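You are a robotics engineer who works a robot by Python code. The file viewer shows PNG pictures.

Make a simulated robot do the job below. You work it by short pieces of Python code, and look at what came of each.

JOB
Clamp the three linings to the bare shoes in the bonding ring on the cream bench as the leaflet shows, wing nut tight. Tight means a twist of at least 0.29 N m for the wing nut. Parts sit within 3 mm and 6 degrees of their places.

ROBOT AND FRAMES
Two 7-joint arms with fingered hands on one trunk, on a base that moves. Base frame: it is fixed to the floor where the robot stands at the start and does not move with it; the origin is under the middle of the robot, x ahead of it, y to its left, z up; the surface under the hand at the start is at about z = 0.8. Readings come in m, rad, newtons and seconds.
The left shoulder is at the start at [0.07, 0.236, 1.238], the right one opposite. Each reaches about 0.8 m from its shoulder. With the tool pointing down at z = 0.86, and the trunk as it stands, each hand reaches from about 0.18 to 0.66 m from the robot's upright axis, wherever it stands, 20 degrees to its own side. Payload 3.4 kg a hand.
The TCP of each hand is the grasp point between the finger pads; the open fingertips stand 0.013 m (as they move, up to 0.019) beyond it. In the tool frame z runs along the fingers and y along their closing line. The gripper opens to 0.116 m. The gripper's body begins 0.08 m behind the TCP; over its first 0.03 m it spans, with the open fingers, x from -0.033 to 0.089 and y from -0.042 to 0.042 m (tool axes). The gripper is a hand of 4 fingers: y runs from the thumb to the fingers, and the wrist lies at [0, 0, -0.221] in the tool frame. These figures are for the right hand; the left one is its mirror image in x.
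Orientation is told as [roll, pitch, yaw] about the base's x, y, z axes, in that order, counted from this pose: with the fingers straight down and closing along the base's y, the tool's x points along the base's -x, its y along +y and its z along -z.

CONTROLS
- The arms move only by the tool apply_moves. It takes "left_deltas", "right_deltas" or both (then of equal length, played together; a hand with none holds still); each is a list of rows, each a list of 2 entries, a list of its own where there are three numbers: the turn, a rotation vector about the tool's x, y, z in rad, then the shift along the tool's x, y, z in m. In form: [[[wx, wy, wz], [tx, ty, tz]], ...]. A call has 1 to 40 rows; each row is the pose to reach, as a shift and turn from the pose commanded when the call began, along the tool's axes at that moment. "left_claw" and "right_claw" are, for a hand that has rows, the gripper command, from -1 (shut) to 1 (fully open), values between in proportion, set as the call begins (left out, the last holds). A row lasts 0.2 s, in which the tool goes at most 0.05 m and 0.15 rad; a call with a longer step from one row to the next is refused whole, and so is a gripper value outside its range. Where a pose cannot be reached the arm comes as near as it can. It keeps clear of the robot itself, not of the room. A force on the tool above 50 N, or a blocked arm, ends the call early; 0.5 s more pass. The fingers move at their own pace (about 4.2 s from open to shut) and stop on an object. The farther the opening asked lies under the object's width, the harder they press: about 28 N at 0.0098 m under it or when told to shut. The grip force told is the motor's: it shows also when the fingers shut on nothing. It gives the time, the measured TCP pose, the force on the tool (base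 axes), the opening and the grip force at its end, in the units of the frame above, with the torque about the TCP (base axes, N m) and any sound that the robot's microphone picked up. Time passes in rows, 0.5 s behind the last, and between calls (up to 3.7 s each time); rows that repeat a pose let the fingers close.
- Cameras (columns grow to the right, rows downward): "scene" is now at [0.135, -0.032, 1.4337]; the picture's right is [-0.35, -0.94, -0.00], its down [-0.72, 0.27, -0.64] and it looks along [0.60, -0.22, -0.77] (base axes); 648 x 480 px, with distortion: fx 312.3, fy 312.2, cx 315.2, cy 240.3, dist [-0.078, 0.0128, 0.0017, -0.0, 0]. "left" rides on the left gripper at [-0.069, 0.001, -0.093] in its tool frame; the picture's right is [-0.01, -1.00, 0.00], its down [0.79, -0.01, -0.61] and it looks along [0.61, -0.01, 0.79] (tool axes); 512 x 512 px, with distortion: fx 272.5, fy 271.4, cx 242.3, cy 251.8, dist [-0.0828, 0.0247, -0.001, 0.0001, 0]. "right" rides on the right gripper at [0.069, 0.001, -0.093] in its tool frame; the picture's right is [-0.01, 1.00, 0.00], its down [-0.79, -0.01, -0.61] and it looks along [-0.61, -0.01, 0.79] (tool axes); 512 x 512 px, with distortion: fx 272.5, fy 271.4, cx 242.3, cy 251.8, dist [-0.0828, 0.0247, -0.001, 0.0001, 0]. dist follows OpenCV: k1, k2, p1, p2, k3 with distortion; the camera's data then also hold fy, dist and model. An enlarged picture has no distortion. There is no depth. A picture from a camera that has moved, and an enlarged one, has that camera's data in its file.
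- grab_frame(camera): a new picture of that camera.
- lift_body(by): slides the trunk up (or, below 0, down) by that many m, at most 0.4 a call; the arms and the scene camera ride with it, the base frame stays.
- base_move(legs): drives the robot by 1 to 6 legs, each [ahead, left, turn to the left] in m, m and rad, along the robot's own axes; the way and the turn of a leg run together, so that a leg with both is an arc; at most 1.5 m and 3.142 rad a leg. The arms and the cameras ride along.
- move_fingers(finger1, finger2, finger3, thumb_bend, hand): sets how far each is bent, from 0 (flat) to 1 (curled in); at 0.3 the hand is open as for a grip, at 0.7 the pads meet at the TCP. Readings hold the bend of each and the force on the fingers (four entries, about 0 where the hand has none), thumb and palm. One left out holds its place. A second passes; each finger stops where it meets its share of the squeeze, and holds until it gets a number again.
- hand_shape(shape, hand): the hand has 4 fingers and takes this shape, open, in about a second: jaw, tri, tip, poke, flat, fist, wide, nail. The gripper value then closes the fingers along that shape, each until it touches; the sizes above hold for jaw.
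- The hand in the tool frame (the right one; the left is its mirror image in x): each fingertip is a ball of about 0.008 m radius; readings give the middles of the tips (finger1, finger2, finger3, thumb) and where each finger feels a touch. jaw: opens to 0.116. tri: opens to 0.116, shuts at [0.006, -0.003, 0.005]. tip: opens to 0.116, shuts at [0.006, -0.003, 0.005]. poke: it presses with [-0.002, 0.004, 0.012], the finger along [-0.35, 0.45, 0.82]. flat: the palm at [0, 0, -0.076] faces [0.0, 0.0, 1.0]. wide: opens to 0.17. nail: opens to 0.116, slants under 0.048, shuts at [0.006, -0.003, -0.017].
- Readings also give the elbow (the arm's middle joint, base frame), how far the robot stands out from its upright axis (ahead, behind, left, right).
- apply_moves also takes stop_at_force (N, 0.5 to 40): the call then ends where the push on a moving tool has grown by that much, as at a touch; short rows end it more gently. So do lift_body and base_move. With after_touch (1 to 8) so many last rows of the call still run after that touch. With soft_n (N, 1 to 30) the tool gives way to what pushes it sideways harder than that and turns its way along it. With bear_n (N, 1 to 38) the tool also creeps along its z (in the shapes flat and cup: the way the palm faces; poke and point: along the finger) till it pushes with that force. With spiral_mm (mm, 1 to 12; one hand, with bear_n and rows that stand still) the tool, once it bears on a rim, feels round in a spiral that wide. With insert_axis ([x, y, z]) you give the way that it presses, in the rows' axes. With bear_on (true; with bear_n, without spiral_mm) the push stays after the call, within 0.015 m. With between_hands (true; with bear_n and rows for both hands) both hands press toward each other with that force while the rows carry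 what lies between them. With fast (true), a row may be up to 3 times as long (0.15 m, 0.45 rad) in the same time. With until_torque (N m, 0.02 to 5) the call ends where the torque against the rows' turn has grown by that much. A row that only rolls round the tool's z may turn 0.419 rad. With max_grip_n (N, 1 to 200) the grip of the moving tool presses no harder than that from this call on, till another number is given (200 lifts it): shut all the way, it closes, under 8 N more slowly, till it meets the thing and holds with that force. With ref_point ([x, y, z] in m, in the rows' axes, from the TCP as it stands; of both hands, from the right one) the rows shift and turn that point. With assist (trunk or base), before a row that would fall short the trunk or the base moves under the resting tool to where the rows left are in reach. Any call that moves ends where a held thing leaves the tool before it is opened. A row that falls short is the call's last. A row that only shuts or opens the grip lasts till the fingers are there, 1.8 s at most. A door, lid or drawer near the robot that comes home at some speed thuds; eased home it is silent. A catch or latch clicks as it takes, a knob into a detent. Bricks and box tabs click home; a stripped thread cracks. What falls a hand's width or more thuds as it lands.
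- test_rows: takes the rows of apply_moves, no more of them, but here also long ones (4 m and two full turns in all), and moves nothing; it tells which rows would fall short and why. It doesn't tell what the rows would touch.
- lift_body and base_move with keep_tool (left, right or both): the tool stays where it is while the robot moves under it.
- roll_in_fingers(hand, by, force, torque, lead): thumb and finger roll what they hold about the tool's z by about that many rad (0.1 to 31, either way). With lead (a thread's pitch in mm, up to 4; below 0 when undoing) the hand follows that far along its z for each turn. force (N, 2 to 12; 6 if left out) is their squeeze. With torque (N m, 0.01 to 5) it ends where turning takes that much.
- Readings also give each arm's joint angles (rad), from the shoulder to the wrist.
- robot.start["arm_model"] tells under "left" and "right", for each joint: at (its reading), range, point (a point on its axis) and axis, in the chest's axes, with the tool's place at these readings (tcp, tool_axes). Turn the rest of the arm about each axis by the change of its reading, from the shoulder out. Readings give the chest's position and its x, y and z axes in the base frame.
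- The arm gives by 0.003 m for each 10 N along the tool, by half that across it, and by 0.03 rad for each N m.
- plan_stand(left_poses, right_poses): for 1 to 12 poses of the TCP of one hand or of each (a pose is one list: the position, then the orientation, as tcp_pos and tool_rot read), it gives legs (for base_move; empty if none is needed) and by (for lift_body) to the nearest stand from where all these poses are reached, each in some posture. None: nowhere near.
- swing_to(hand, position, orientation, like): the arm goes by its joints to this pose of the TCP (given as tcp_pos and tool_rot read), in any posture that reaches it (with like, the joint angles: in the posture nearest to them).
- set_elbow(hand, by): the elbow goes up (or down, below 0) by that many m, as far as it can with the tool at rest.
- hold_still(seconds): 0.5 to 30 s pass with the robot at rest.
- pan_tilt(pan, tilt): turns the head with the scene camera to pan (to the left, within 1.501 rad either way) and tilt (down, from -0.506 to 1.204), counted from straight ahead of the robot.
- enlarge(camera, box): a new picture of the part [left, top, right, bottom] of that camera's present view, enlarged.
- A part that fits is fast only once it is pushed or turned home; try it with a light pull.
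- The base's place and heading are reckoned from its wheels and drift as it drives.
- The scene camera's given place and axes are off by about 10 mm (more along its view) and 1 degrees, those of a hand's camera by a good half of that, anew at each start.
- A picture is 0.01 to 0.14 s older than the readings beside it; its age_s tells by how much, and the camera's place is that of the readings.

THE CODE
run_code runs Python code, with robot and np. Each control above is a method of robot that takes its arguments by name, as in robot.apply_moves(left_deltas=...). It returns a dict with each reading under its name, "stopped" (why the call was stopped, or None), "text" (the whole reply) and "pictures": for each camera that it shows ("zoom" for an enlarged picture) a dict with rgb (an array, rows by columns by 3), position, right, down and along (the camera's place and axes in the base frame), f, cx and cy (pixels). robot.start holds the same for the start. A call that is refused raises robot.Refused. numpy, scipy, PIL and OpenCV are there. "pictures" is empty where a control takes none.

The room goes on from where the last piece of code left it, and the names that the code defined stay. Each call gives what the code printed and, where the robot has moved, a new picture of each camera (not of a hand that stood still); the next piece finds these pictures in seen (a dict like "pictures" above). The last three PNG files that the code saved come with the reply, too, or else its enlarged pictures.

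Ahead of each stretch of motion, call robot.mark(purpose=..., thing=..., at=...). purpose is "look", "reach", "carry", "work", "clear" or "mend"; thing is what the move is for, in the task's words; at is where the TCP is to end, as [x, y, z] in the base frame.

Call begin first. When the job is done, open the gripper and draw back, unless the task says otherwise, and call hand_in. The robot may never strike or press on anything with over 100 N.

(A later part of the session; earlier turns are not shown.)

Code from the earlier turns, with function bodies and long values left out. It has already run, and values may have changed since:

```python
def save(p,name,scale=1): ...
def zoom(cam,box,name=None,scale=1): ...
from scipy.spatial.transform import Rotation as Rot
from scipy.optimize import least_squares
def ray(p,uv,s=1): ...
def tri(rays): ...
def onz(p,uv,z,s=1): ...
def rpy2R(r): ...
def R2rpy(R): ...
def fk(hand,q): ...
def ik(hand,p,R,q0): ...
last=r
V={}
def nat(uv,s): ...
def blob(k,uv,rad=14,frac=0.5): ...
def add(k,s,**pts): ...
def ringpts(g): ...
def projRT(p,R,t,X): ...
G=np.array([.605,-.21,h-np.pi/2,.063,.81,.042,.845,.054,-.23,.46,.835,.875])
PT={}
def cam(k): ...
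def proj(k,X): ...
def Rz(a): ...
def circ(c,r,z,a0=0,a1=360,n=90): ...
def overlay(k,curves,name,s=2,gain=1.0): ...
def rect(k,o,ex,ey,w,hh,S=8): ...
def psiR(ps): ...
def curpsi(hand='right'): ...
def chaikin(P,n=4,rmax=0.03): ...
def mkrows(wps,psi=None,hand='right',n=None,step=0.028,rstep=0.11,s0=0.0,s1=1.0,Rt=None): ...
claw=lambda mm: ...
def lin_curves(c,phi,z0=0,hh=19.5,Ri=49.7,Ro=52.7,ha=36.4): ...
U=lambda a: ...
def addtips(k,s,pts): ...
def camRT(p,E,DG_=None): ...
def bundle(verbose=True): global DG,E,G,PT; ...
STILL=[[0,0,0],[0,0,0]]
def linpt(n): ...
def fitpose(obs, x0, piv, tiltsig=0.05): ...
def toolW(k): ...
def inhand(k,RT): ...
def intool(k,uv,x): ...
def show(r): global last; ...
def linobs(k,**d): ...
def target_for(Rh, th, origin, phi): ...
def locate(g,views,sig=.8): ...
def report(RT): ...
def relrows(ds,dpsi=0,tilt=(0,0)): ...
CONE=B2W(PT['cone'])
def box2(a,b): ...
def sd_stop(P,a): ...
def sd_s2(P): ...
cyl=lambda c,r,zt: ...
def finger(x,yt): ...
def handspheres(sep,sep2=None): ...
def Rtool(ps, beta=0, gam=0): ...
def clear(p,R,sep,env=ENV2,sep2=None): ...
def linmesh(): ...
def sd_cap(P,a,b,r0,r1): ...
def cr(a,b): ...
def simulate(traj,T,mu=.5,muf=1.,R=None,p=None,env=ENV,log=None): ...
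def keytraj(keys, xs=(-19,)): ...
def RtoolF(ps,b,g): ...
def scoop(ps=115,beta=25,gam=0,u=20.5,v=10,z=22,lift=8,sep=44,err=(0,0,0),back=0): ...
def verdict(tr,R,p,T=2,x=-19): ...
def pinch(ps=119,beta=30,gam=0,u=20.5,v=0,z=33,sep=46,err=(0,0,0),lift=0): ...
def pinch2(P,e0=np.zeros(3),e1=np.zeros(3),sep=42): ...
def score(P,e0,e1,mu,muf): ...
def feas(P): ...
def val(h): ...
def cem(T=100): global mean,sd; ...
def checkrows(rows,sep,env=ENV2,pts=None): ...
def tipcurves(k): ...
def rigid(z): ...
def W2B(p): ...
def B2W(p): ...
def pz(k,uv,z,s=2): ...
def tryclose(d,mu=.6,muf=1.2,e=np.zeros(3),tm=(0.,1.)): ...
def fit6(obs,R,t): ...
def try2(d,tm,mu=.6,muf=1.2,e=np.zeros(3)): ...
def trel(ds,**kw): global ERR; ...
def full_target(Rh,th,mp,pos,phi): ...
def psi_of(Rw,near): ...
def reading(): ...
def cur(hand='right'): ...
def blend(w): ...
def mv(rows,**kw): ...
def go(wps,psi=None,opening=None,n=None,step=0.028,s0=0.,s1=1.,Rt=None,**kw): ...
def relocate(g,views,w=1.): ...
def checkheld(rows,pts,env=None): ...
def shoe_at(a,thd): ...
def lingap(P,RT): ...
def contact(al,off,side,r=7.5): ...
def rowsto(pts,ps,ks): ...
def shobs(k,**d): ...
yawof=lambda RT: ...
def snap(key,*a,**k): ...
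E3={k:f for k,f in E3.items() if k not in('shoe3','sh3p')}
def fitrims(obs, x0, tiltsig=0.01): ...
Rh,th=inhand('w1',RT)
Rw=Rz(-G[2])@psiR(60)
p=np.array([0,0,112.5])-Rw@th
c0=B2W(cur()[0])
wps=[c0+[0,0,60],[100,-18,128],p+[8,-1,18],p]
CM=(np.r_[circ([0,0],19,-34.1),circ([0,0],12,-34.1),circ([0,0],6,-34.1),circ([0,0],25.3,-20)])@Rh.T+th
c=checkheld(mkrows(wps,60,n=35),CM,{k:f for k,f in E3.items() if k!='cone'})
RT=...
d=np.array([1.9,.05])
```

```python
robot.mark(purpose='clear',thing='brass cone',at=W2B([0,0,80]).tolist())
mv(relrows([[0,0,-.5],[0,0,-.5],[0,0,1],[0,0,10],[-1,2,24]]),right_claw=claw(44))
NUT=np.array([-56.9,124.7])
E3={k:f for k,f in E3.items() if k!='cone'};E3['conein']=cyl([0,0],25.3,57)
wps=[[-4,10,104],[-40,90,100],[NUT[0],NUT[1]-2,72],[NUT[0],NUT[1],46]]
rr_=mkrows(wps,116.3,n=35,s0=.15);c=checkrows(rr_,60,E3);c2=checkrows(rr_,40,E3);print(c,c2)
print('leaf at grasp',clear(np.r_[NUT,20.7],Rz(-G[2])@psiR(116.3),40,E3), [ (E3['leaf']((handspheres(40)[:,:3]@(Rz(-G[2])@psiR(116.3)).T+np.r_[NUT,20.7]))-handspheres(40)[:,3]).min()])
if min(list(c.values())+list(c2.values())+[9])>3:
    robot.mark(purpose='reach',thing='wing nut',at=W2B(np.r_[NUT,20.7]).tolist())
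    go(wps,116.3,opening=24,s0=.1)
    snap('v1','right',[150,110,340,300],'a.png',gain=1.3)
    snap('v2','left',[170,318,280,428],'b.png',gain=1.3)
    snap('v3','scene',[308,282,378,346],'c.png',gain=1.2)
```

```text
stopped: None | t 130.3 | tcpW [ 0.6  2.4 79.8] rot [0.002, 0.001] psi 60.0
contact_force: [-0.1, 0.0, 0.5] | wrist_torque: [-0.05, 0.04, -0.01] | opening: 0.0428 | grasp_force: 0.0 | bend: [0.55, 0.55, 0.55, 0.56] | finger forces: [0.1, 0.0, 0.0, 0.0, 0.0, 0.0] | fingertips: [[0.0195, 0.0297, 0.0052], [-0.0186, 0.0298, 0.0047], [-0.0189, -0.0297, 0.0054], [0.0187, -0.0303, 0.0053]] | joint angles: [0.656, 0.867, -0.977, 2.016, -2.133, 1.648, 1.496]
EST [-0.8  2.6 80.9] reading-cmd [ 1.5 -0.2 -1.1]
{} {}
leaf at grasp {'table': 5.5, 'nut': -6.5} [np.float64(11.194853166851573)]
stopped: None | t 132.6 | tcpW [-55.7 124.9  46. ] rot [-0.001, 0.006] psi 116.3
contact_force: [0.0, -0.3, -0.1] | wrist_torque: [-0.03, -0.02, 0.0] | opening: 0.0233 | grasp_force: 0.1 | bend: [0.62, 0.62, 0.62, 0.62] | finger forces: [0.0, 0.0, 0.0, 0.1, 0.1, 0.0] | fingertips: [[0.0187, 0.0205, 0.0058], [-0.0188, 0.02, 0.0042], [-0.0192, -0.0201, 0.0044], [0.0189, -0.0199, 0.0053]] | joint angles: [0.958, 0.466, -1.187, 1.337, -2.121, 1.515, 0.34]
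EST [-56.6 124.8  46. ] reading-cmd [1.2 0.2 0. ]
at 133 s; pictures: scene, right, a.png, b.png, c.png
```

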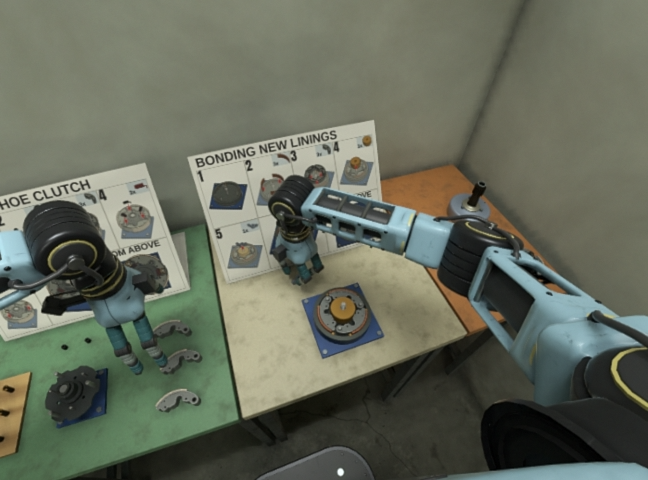

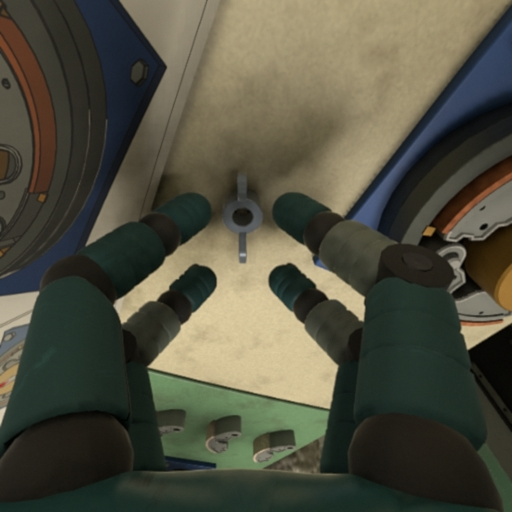

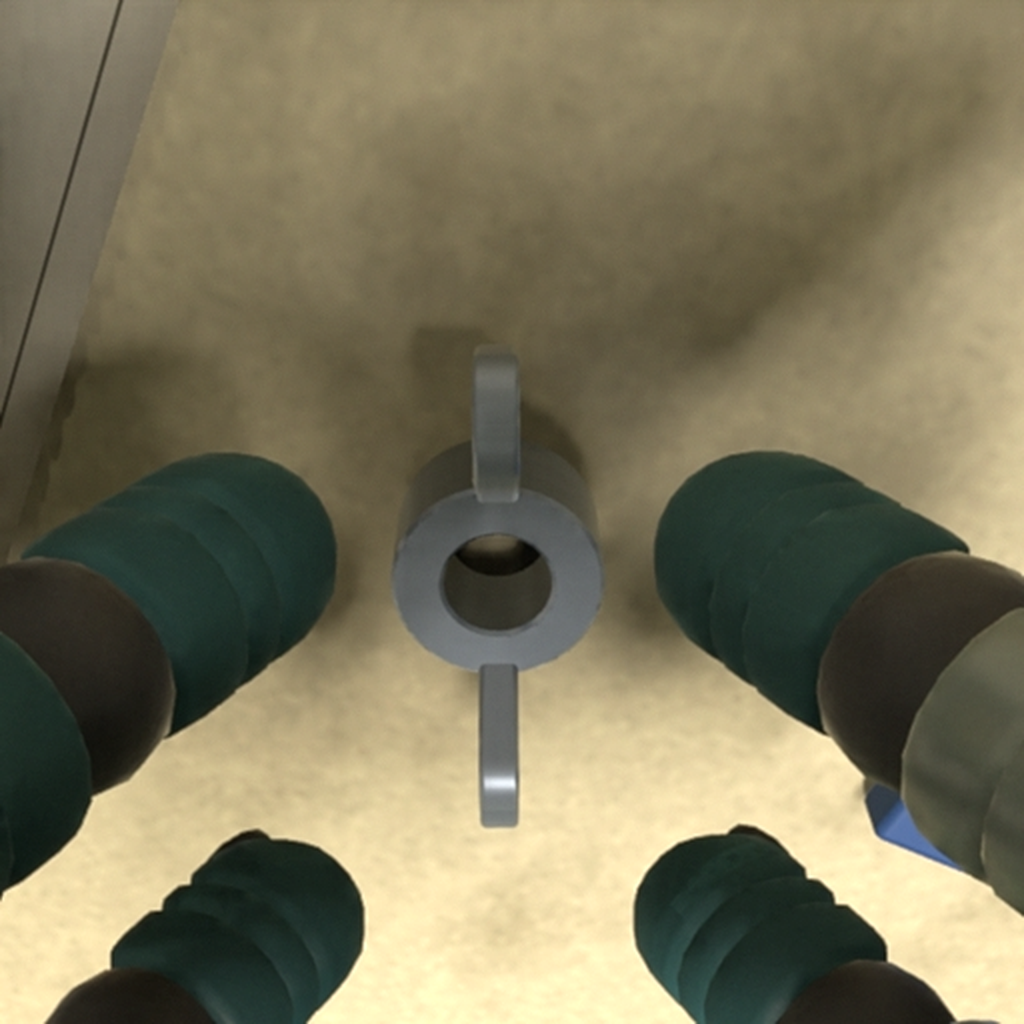

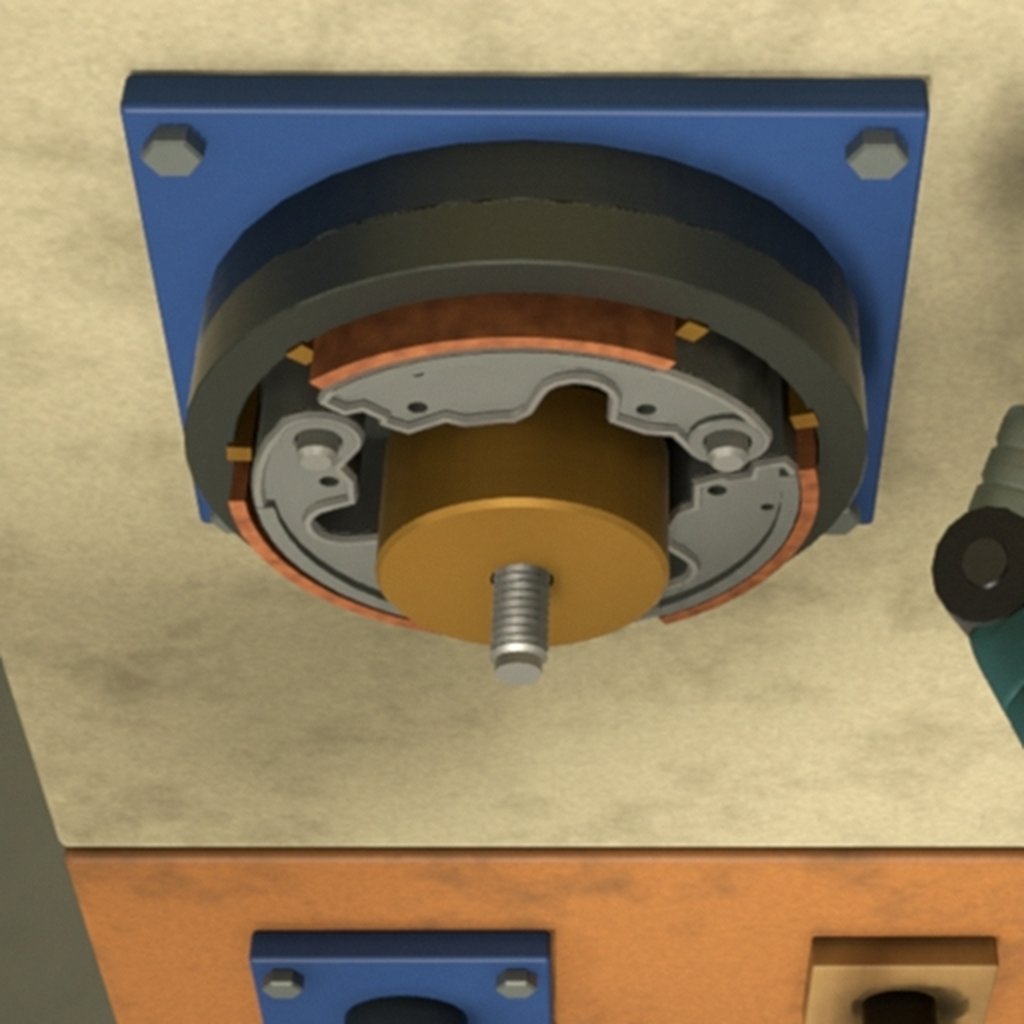

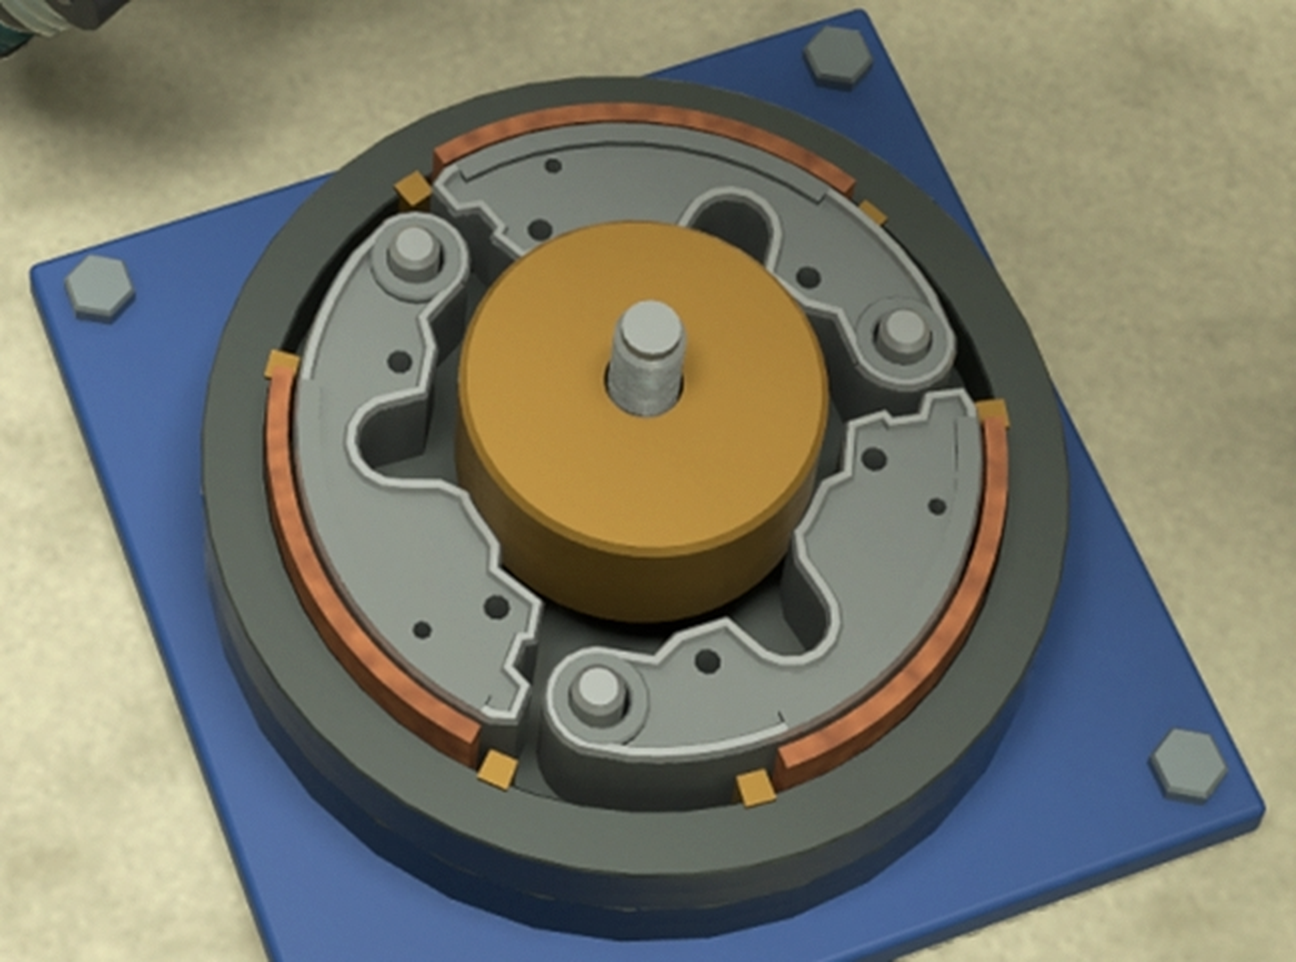

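```python
add('v2',2,bFL=(172,157),bBL=(877,161),pC=(315,459),pA=(728,461),stud=(517,672),s5=(303,354),s6=(238,454),s4=(691,329),s3=(804,421))
locate('vl',['v2'],.5)
add('v3',2,bBL=(100,286),bBR=(839,54),bFR=(1189,763),pC=(599,689),pA=(414,243),pB=(905,327),stud=(651,327),s4=(282,365),s5=(497,769),s6=(756,788))
locate('vs',['v3'],.5)
RC=fitrims([('v2',25.3,.8,[(377,570),(668,572),(521,495)]),('v2',24.5,0,[(470,643),(570,643)]),('v3',25.3,.8,[(457,385),(829,390),(643,558)]),('v3',24.5,0,[(643,221)])],[0,0,56])
RN_=fitrims([('v1',10.75,.3,[(392,578),(604,578)]),('v1',5.5,0,[(443,583),(552,583),(497,534),(497,632)])],np.r_[NUT,14.2])
print(pz('v1',(497.5,584),14.2),pz('v1',(392,578),14.0),pz('v1',(604,578),14.0),pz('v1',(499,810),24),pz('v1',(497,380),24))
snap('n1','left',[250,290,400,440],'a.png',gain=1.2)
snap('n2','left',[285,310,335,360],'b.png',gain=1.4)
```

```text
vl [ 1.1  0.5  0.8 -0.4  0.5 -1. ] res [-0.  -0.1 -0.4 -0.2  0.1  0.2  0.2  1.   0.2  0.4  0.5 -0.3 -0.  -0.2 -0.4 -0.5 -0.2 -0.4]
vs [ 0.6 -0.3 -0.9 -0.  -0.3  0.1] res [-0.3 -1.   0.1  0.5  0.3 -0.3 -0.   0.3  0.1  0.6 -0.1  0.2 -0.2 -0.3 -0.   0.4  0.1 -0.1  0.1 -0.2]
top centre [-0.1  -0.03 56.14] tilt [ 0.85 -1.13] res [-0.1  1.1 -0.   0.8 -0.7  2.2  2.4  1.7  1.2]
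top centre [-57.61 124.25  10.37] tilt [-0.12  0.21] res [-0.4 -0.1  0.1 -0.1  0.5  0.6]
[-55.6426 125.2146  14.2   ] [-59.6165 134.7416  14.    ] [-50.6267 116.0829  14.    ] [-74.0138 116.1972  24.    ] [-33.4342 135.9327  24.    ]
at 133 s; pictures: a.png, b.png
```

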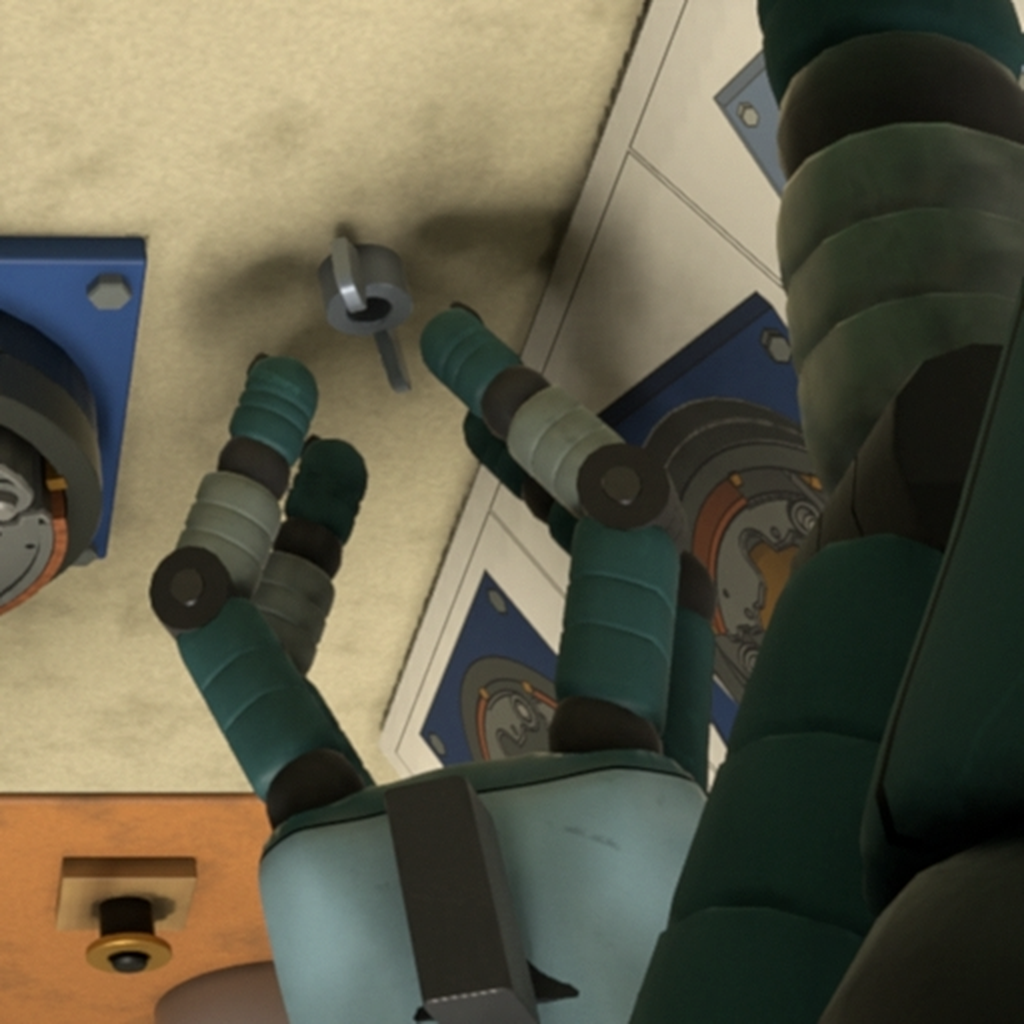

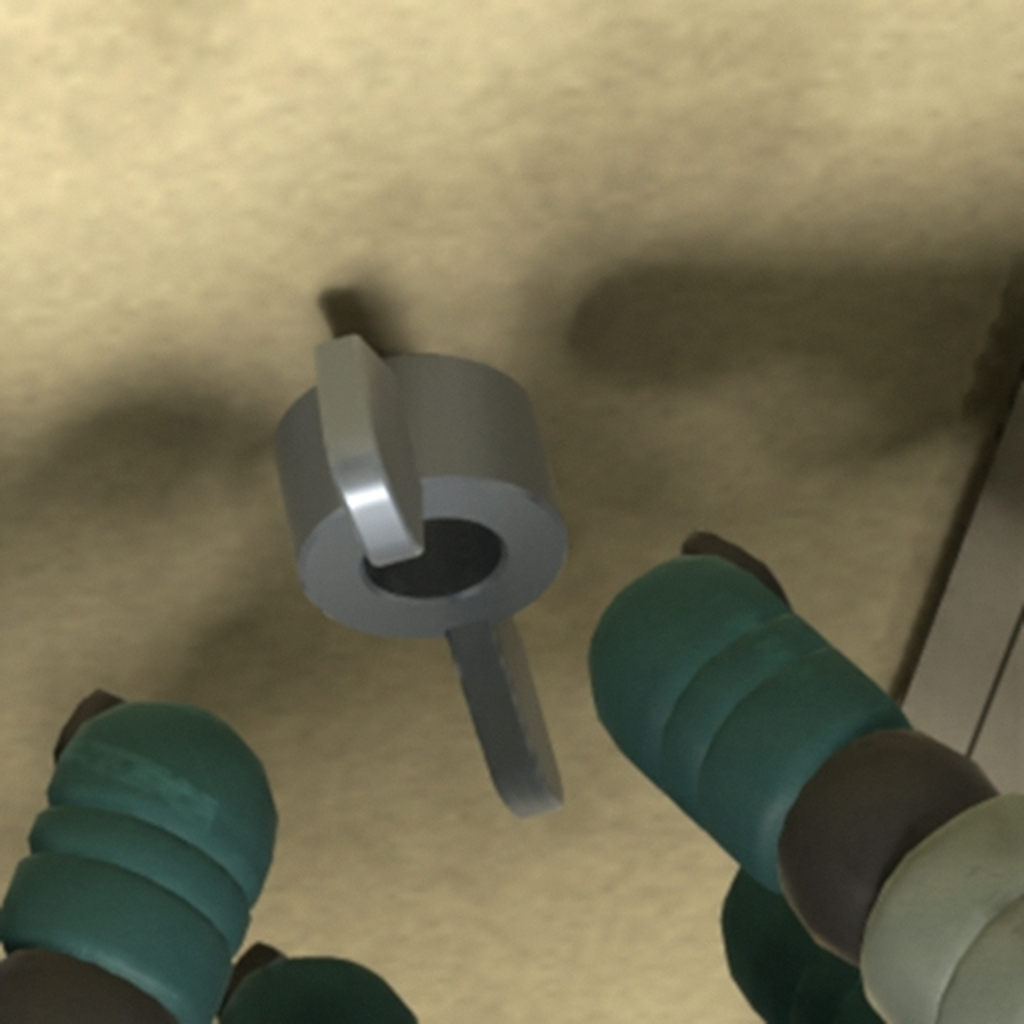

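```python
V['n2']['grp']='vl';V['n1']['grp']='vl'
snap('v4','right',[300,130,512,342],'a.png',gain=1.4)
print(B2W(PT['nut']),pz('n2',(433,558),14.2),pz('n2',(433,558),13.2))
Rt_,pt_=toolW('v1')
T=np.array(last['right_fingertips'])*1000@Rt_.T+pt_
cs=[]
for t_ in T:
    v_=t_-B2W(cam('n1')['position']);v_/=np.linalg.norm(v_);e1=np.cross(v_,[0,0,1]);e1/=np.linalg.norm(e1);e2=np.cross(v_,e1);a_=np.linspace(0,6.28,50)
    cs.append(t_+8*(np.outer(np.cos(a_),e1)+np.outer(np.sin(a_),e2)))
overlay('n2',cs+[np.r_[circ(NUT,10.5,2.2),circ(NUT,10.5,14.2)]],'b.png',gain=1.4)
```

```text
[-56.8643 124.6751  14.4038] [-56.6095 124.6832  14.2   ] [-55.181  125.1145  13.2   ]
at 133 s; pictures: a.png, b.png
```

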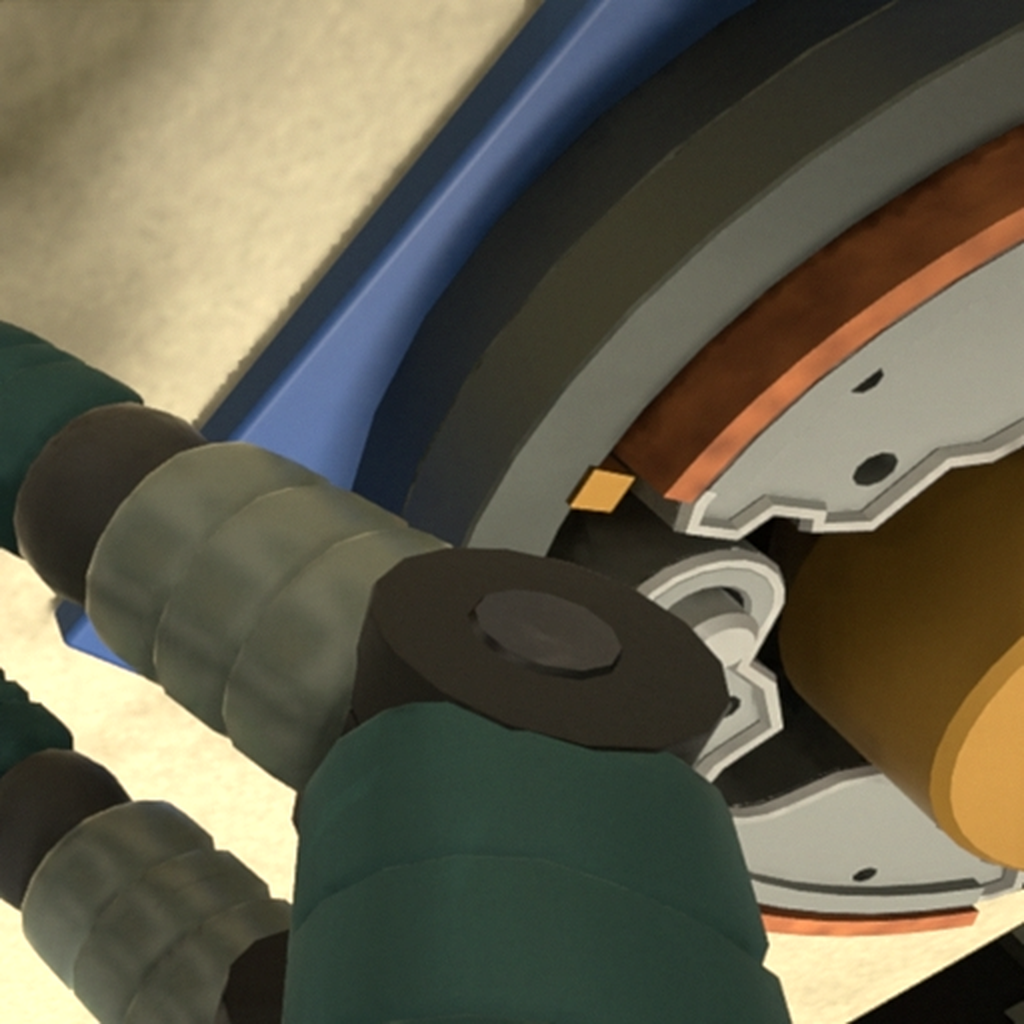

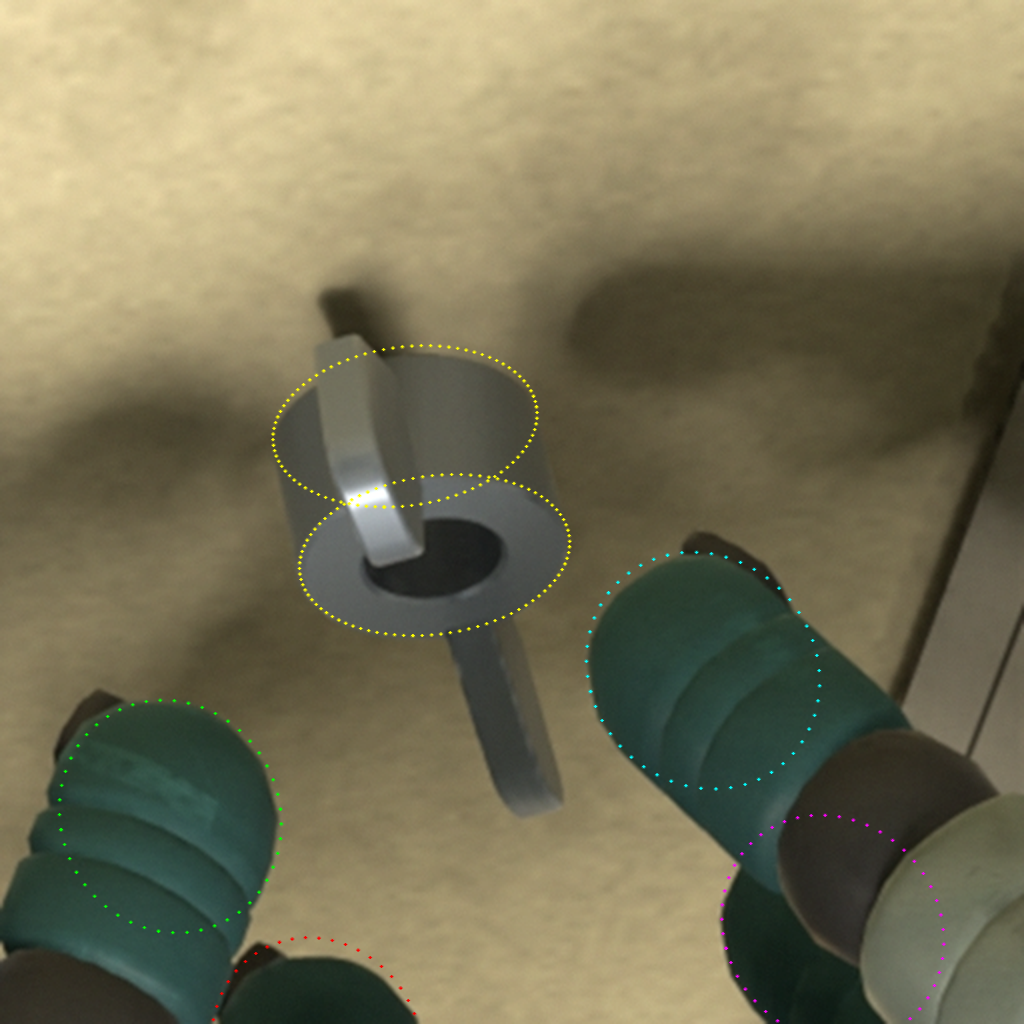

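```python
tg=np.array([-55.8,125.1,20.6])
robot.mark(purpose='reach',thing='wing nut',at=W2B(tg).tolist())
go([[tg[0],tg[1],36],tg],116,n=3)
mv(STILL*2 if isinstance(STILL[0][0],list) else [STILL]*2,right_claw=-1,max_grip_n=8)
snap('w1','right',[160,150,330,320],'a.png',gain=1.5)
snap('w2','left',[280,305,345,370],'b.png',gain=1.4)
```

```text
stopped: None | t 133.7 | tcpW [-55.  125.5  20.8] rot [0.0, 0.006] psi 116.2
contact_force: [-0.6, -0.7, -0.4] | wrist_torque: [-0.01, 0.03, 0.01] | opening: 0.0233 | grasp_force: 0.1 | bend: [0.62, 0.62, 0.62, 0.62] | finger forces: [0.0, 0.0, 0.0, 0.1, 0.1, 0.0] | fingertips: [[0.0187, 0.0205, 0.0058], [-0.0188, 0.02, 0.0042], [-0.0192, -0.0201, 0.0044], [0.0189, -0.0199, 0.0053]] | joint angles: [0.932, 0.442, -1.206, 1.269, -2.142, 1.456, 0.318]
EST [-55.8 125.1  20.6] reading-cmd [0.8 0.4 0.2]
stopped: None | t 135.3 | tcpW [-55.2 125.8  20.8] rot [-0.002, 0.006] psi 116.2
contact_force: [0.0, 0.2, 0.0] | mean force: [0.09, -0.13, 0.17] | wrist_torque: [0.03, -0.05, 0.01] | opening: 0.0 | grasp_force: 8.1 | bend: [0.69, 0.7, 0.7, 0.7] | finger forces: [8.6, 7.3, 6.9, 0.0, 8.9, 0.0] | fingertips: [[0.0187, 0.0104, 0.0051], [-0.0195, 0.0073, 0.0048], [-0.0188, -0.0072, 0.0045], [0.0191, -0.0042, 0.0039]] | touch: [[0.019, 0.0043, 0.0053], [-0.0173, 0.0022, 0.0047], [-0.0189, -0.0023, 0.0043], [0.0181, 0.0, 0.005]] | joint angles: [0.932, 0.442, -1.206, 1.269, -2.142, 1.456, 0.318]
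EST [-55.8 125.1  20.6] reading-cmd [0.6 0.7 0.2]
at 135 s; pictures: scene, right, a.png, b.png
```

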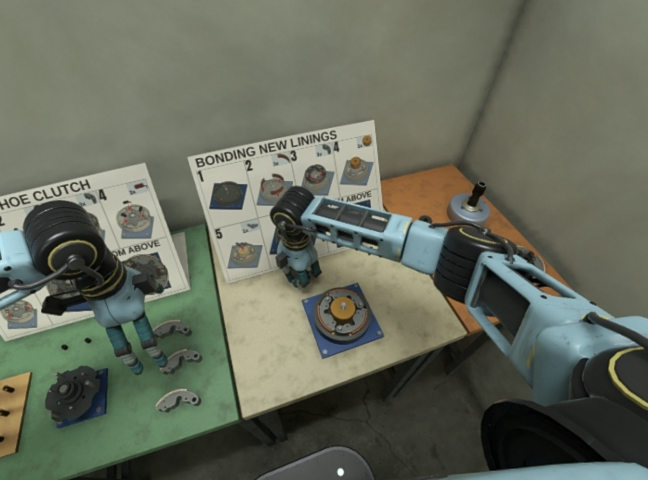

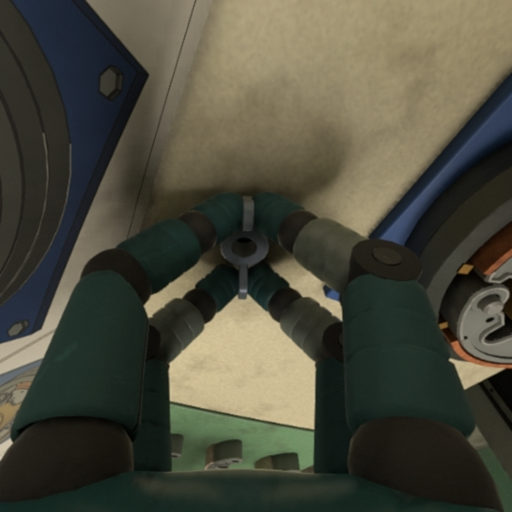

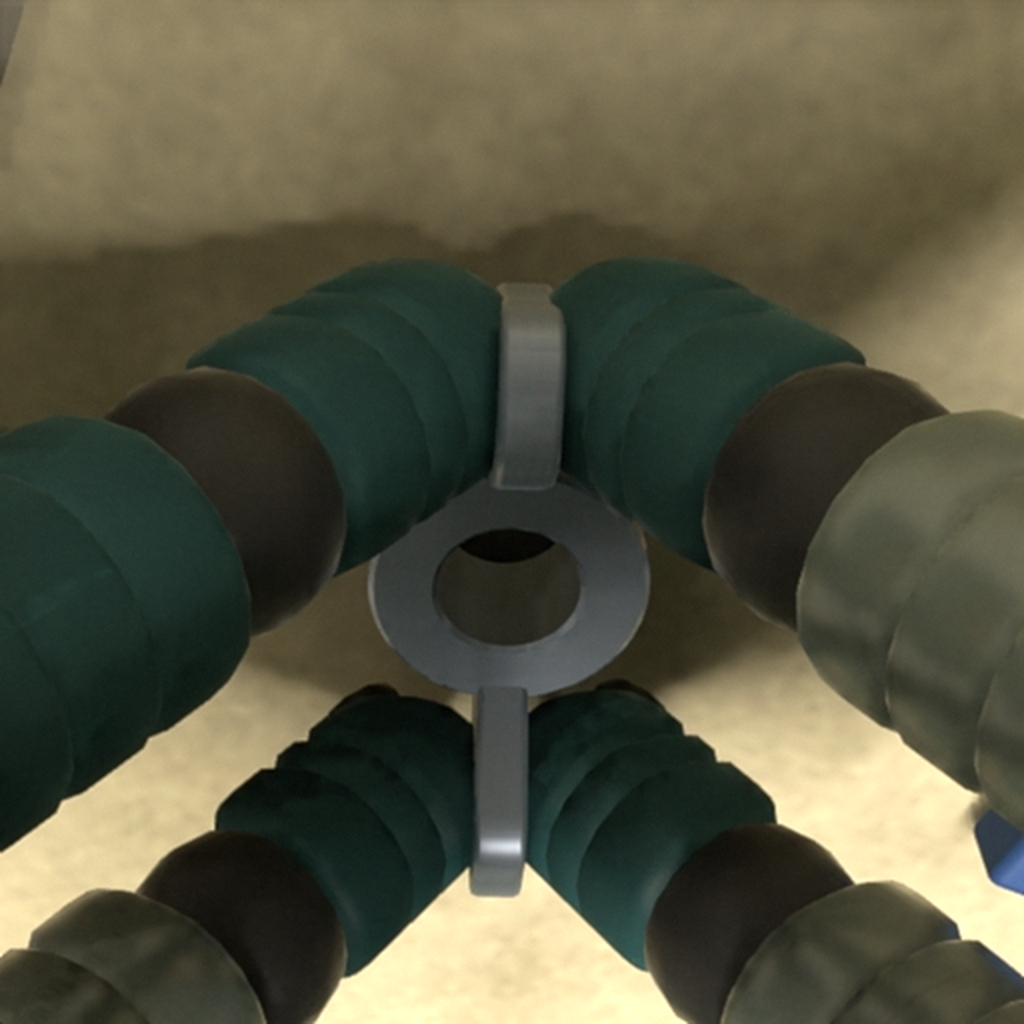

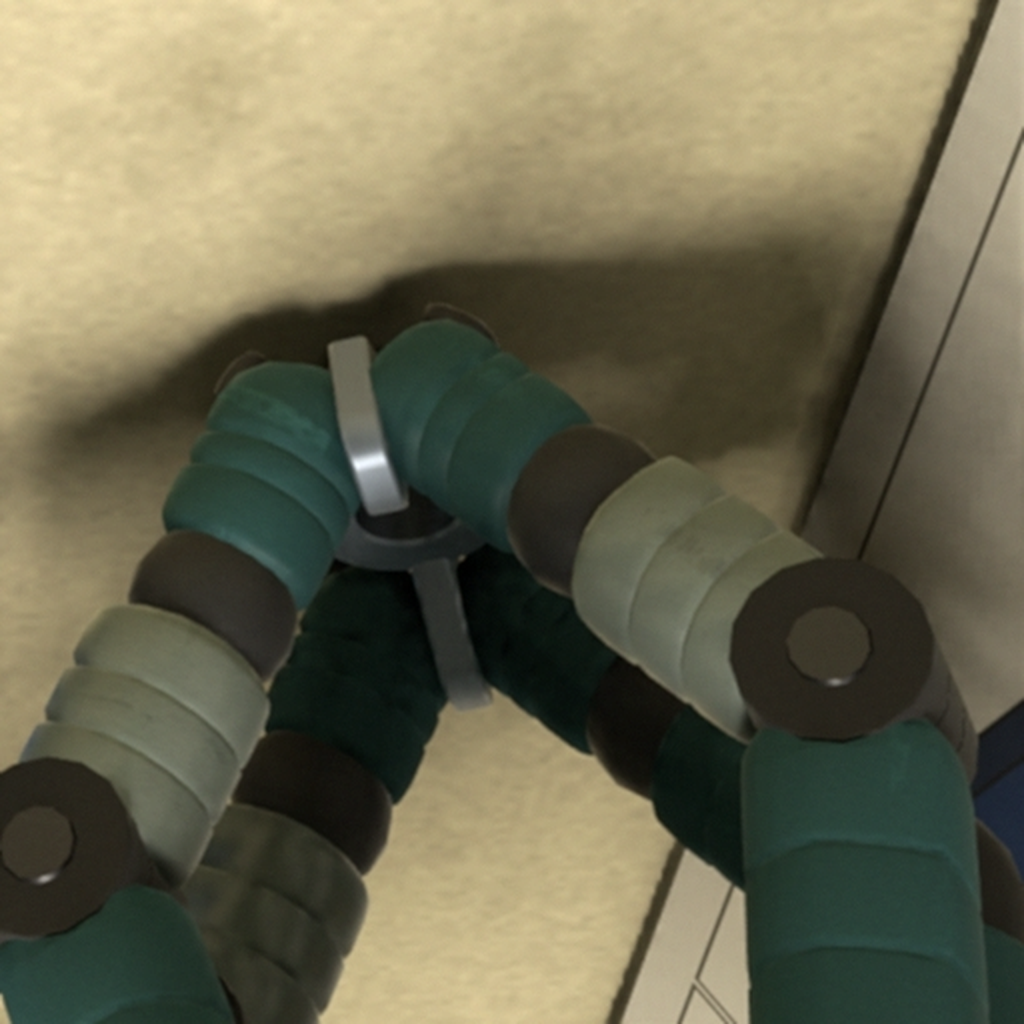

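```python
RN_=fitrims([('w1',10.4,.3,[(367,585),(651,580)]),('w1',5.3,0,[(435,588),(581,586),(508,528),(508,646)])],np.r_[NUT,14.2])
hn=pz('w1',(508,589),13.9);Rt_,pt_=toolW('w1');thn=Rt_.T@(hn-pt_);print(hn,thn,inhand('w1',RN_)[1])
PS=270
Rw=Rz(-G[2])@psiR(PS);p=np.array([0,0,78+11.7])-Rw@thn;print(p)
c0=B2W(cur()[0]);wps=[c0+[2,-6,55],[-30,62,112],p+[-3,6,16],p]
rows=mkrows(wps,PS,s0=.06);E4={k:f for k,f in E3.items() if k!='nut'}
CAMP=np.array([[x_,y_,z_] for x_ in (-60,100) for y_ in (-25,25) for z_ in (-78,-125)],float)
print(len(rows),checkrows(rows,16,E4),checkheld(rows,circ([0,0],10.5,11.7)+thn,E4),checkheld(rows,CAMP,E4))
print(robot.test_rows(right_deltas=rows)['text'][:600])
```

```text
top centre [-54.08 124.88  16.11] tilt [-0.09  0.07] res [-0.4  0.1  0.4 -0.   0.1  0.2]
[-55.5851 124.1783  13.9   ] [-0.2109  0.9226  6.7   ] [1.4482 0.9534 4.4866]
[-0.2109 -0.9226 96.4   ]
25 {} {'table': 3.4, 'stud': 7.8} {}
every row is in reach
right fingertips at the last pose, as now bent (base frame): [[0.618, -0.204, 0.889], [0.603, -0.238, 0.889], [0.588, -0.233, 0.89], [0.604, -0.198, 0.89]]
at 135 s; pictures: scene
```

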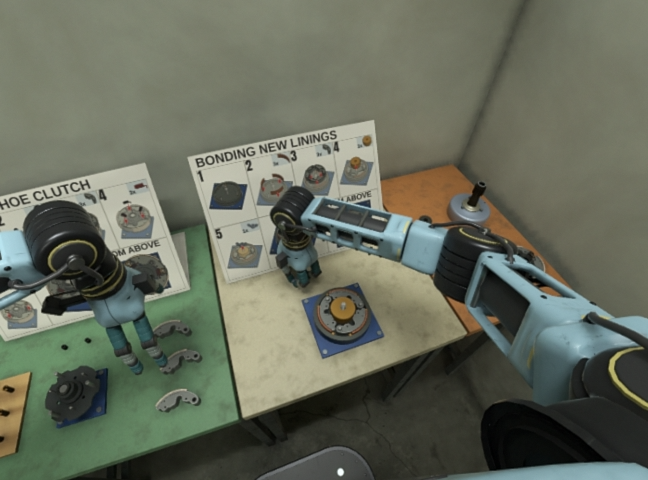

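```python
robot.mark(purpose='carry',thing='wing nut onto the stud',at=W2B(p-[0,0,8]).tolist())
mv(rows)
snap('x1','right',[100,60,400,360],'a.png',gain=1.5)
snap('x4','left',[180,345,275,440],'b.png',gain=1.5)
snap('x3','scene',[308,276,384,346],'c.png',gain=1.3)
```

```text
stopped: None | t 140.9 | tcpW [-0.4  0.7 94.9] rot [0.002, -0.002] psi 269.9
contact_force: [0.2, 0.2, 0.0] | wrist_torque: [-0.01, -0.03, 0.01] | opening: 0.0 | grasp_force: 8.0 | bend: [0.69, 0.7, 0.7, 0.7] | finger forces: [7.6, 7.8, 7.5, 0.0, 7.8, 0.0] | fingertips: [[0.0187, 0.0104, 0.0051], [-0.0192, 0.0069, 0.004], [-0.0188, -0.0072, 0.0045], [0.0193, -0.0062, 0.0055]] | touch: [[0.0184, 0.0045, 0.0046], [-0.018, 0.0012, 0.0047], [-0.0194, -0.0025, 0.0032], [0.0175, 0.0009, 0.0048]] | joint angles: [1.07, 0.976, -1.412, 2.056, -1.943, 1.471, -2.042]
EST [-0.3 -0.4 96. ] reading-cmd [-0.2  1.6 -1.5]
at 141 s; pictures: scene, right, a.png, b.png, c.png
```

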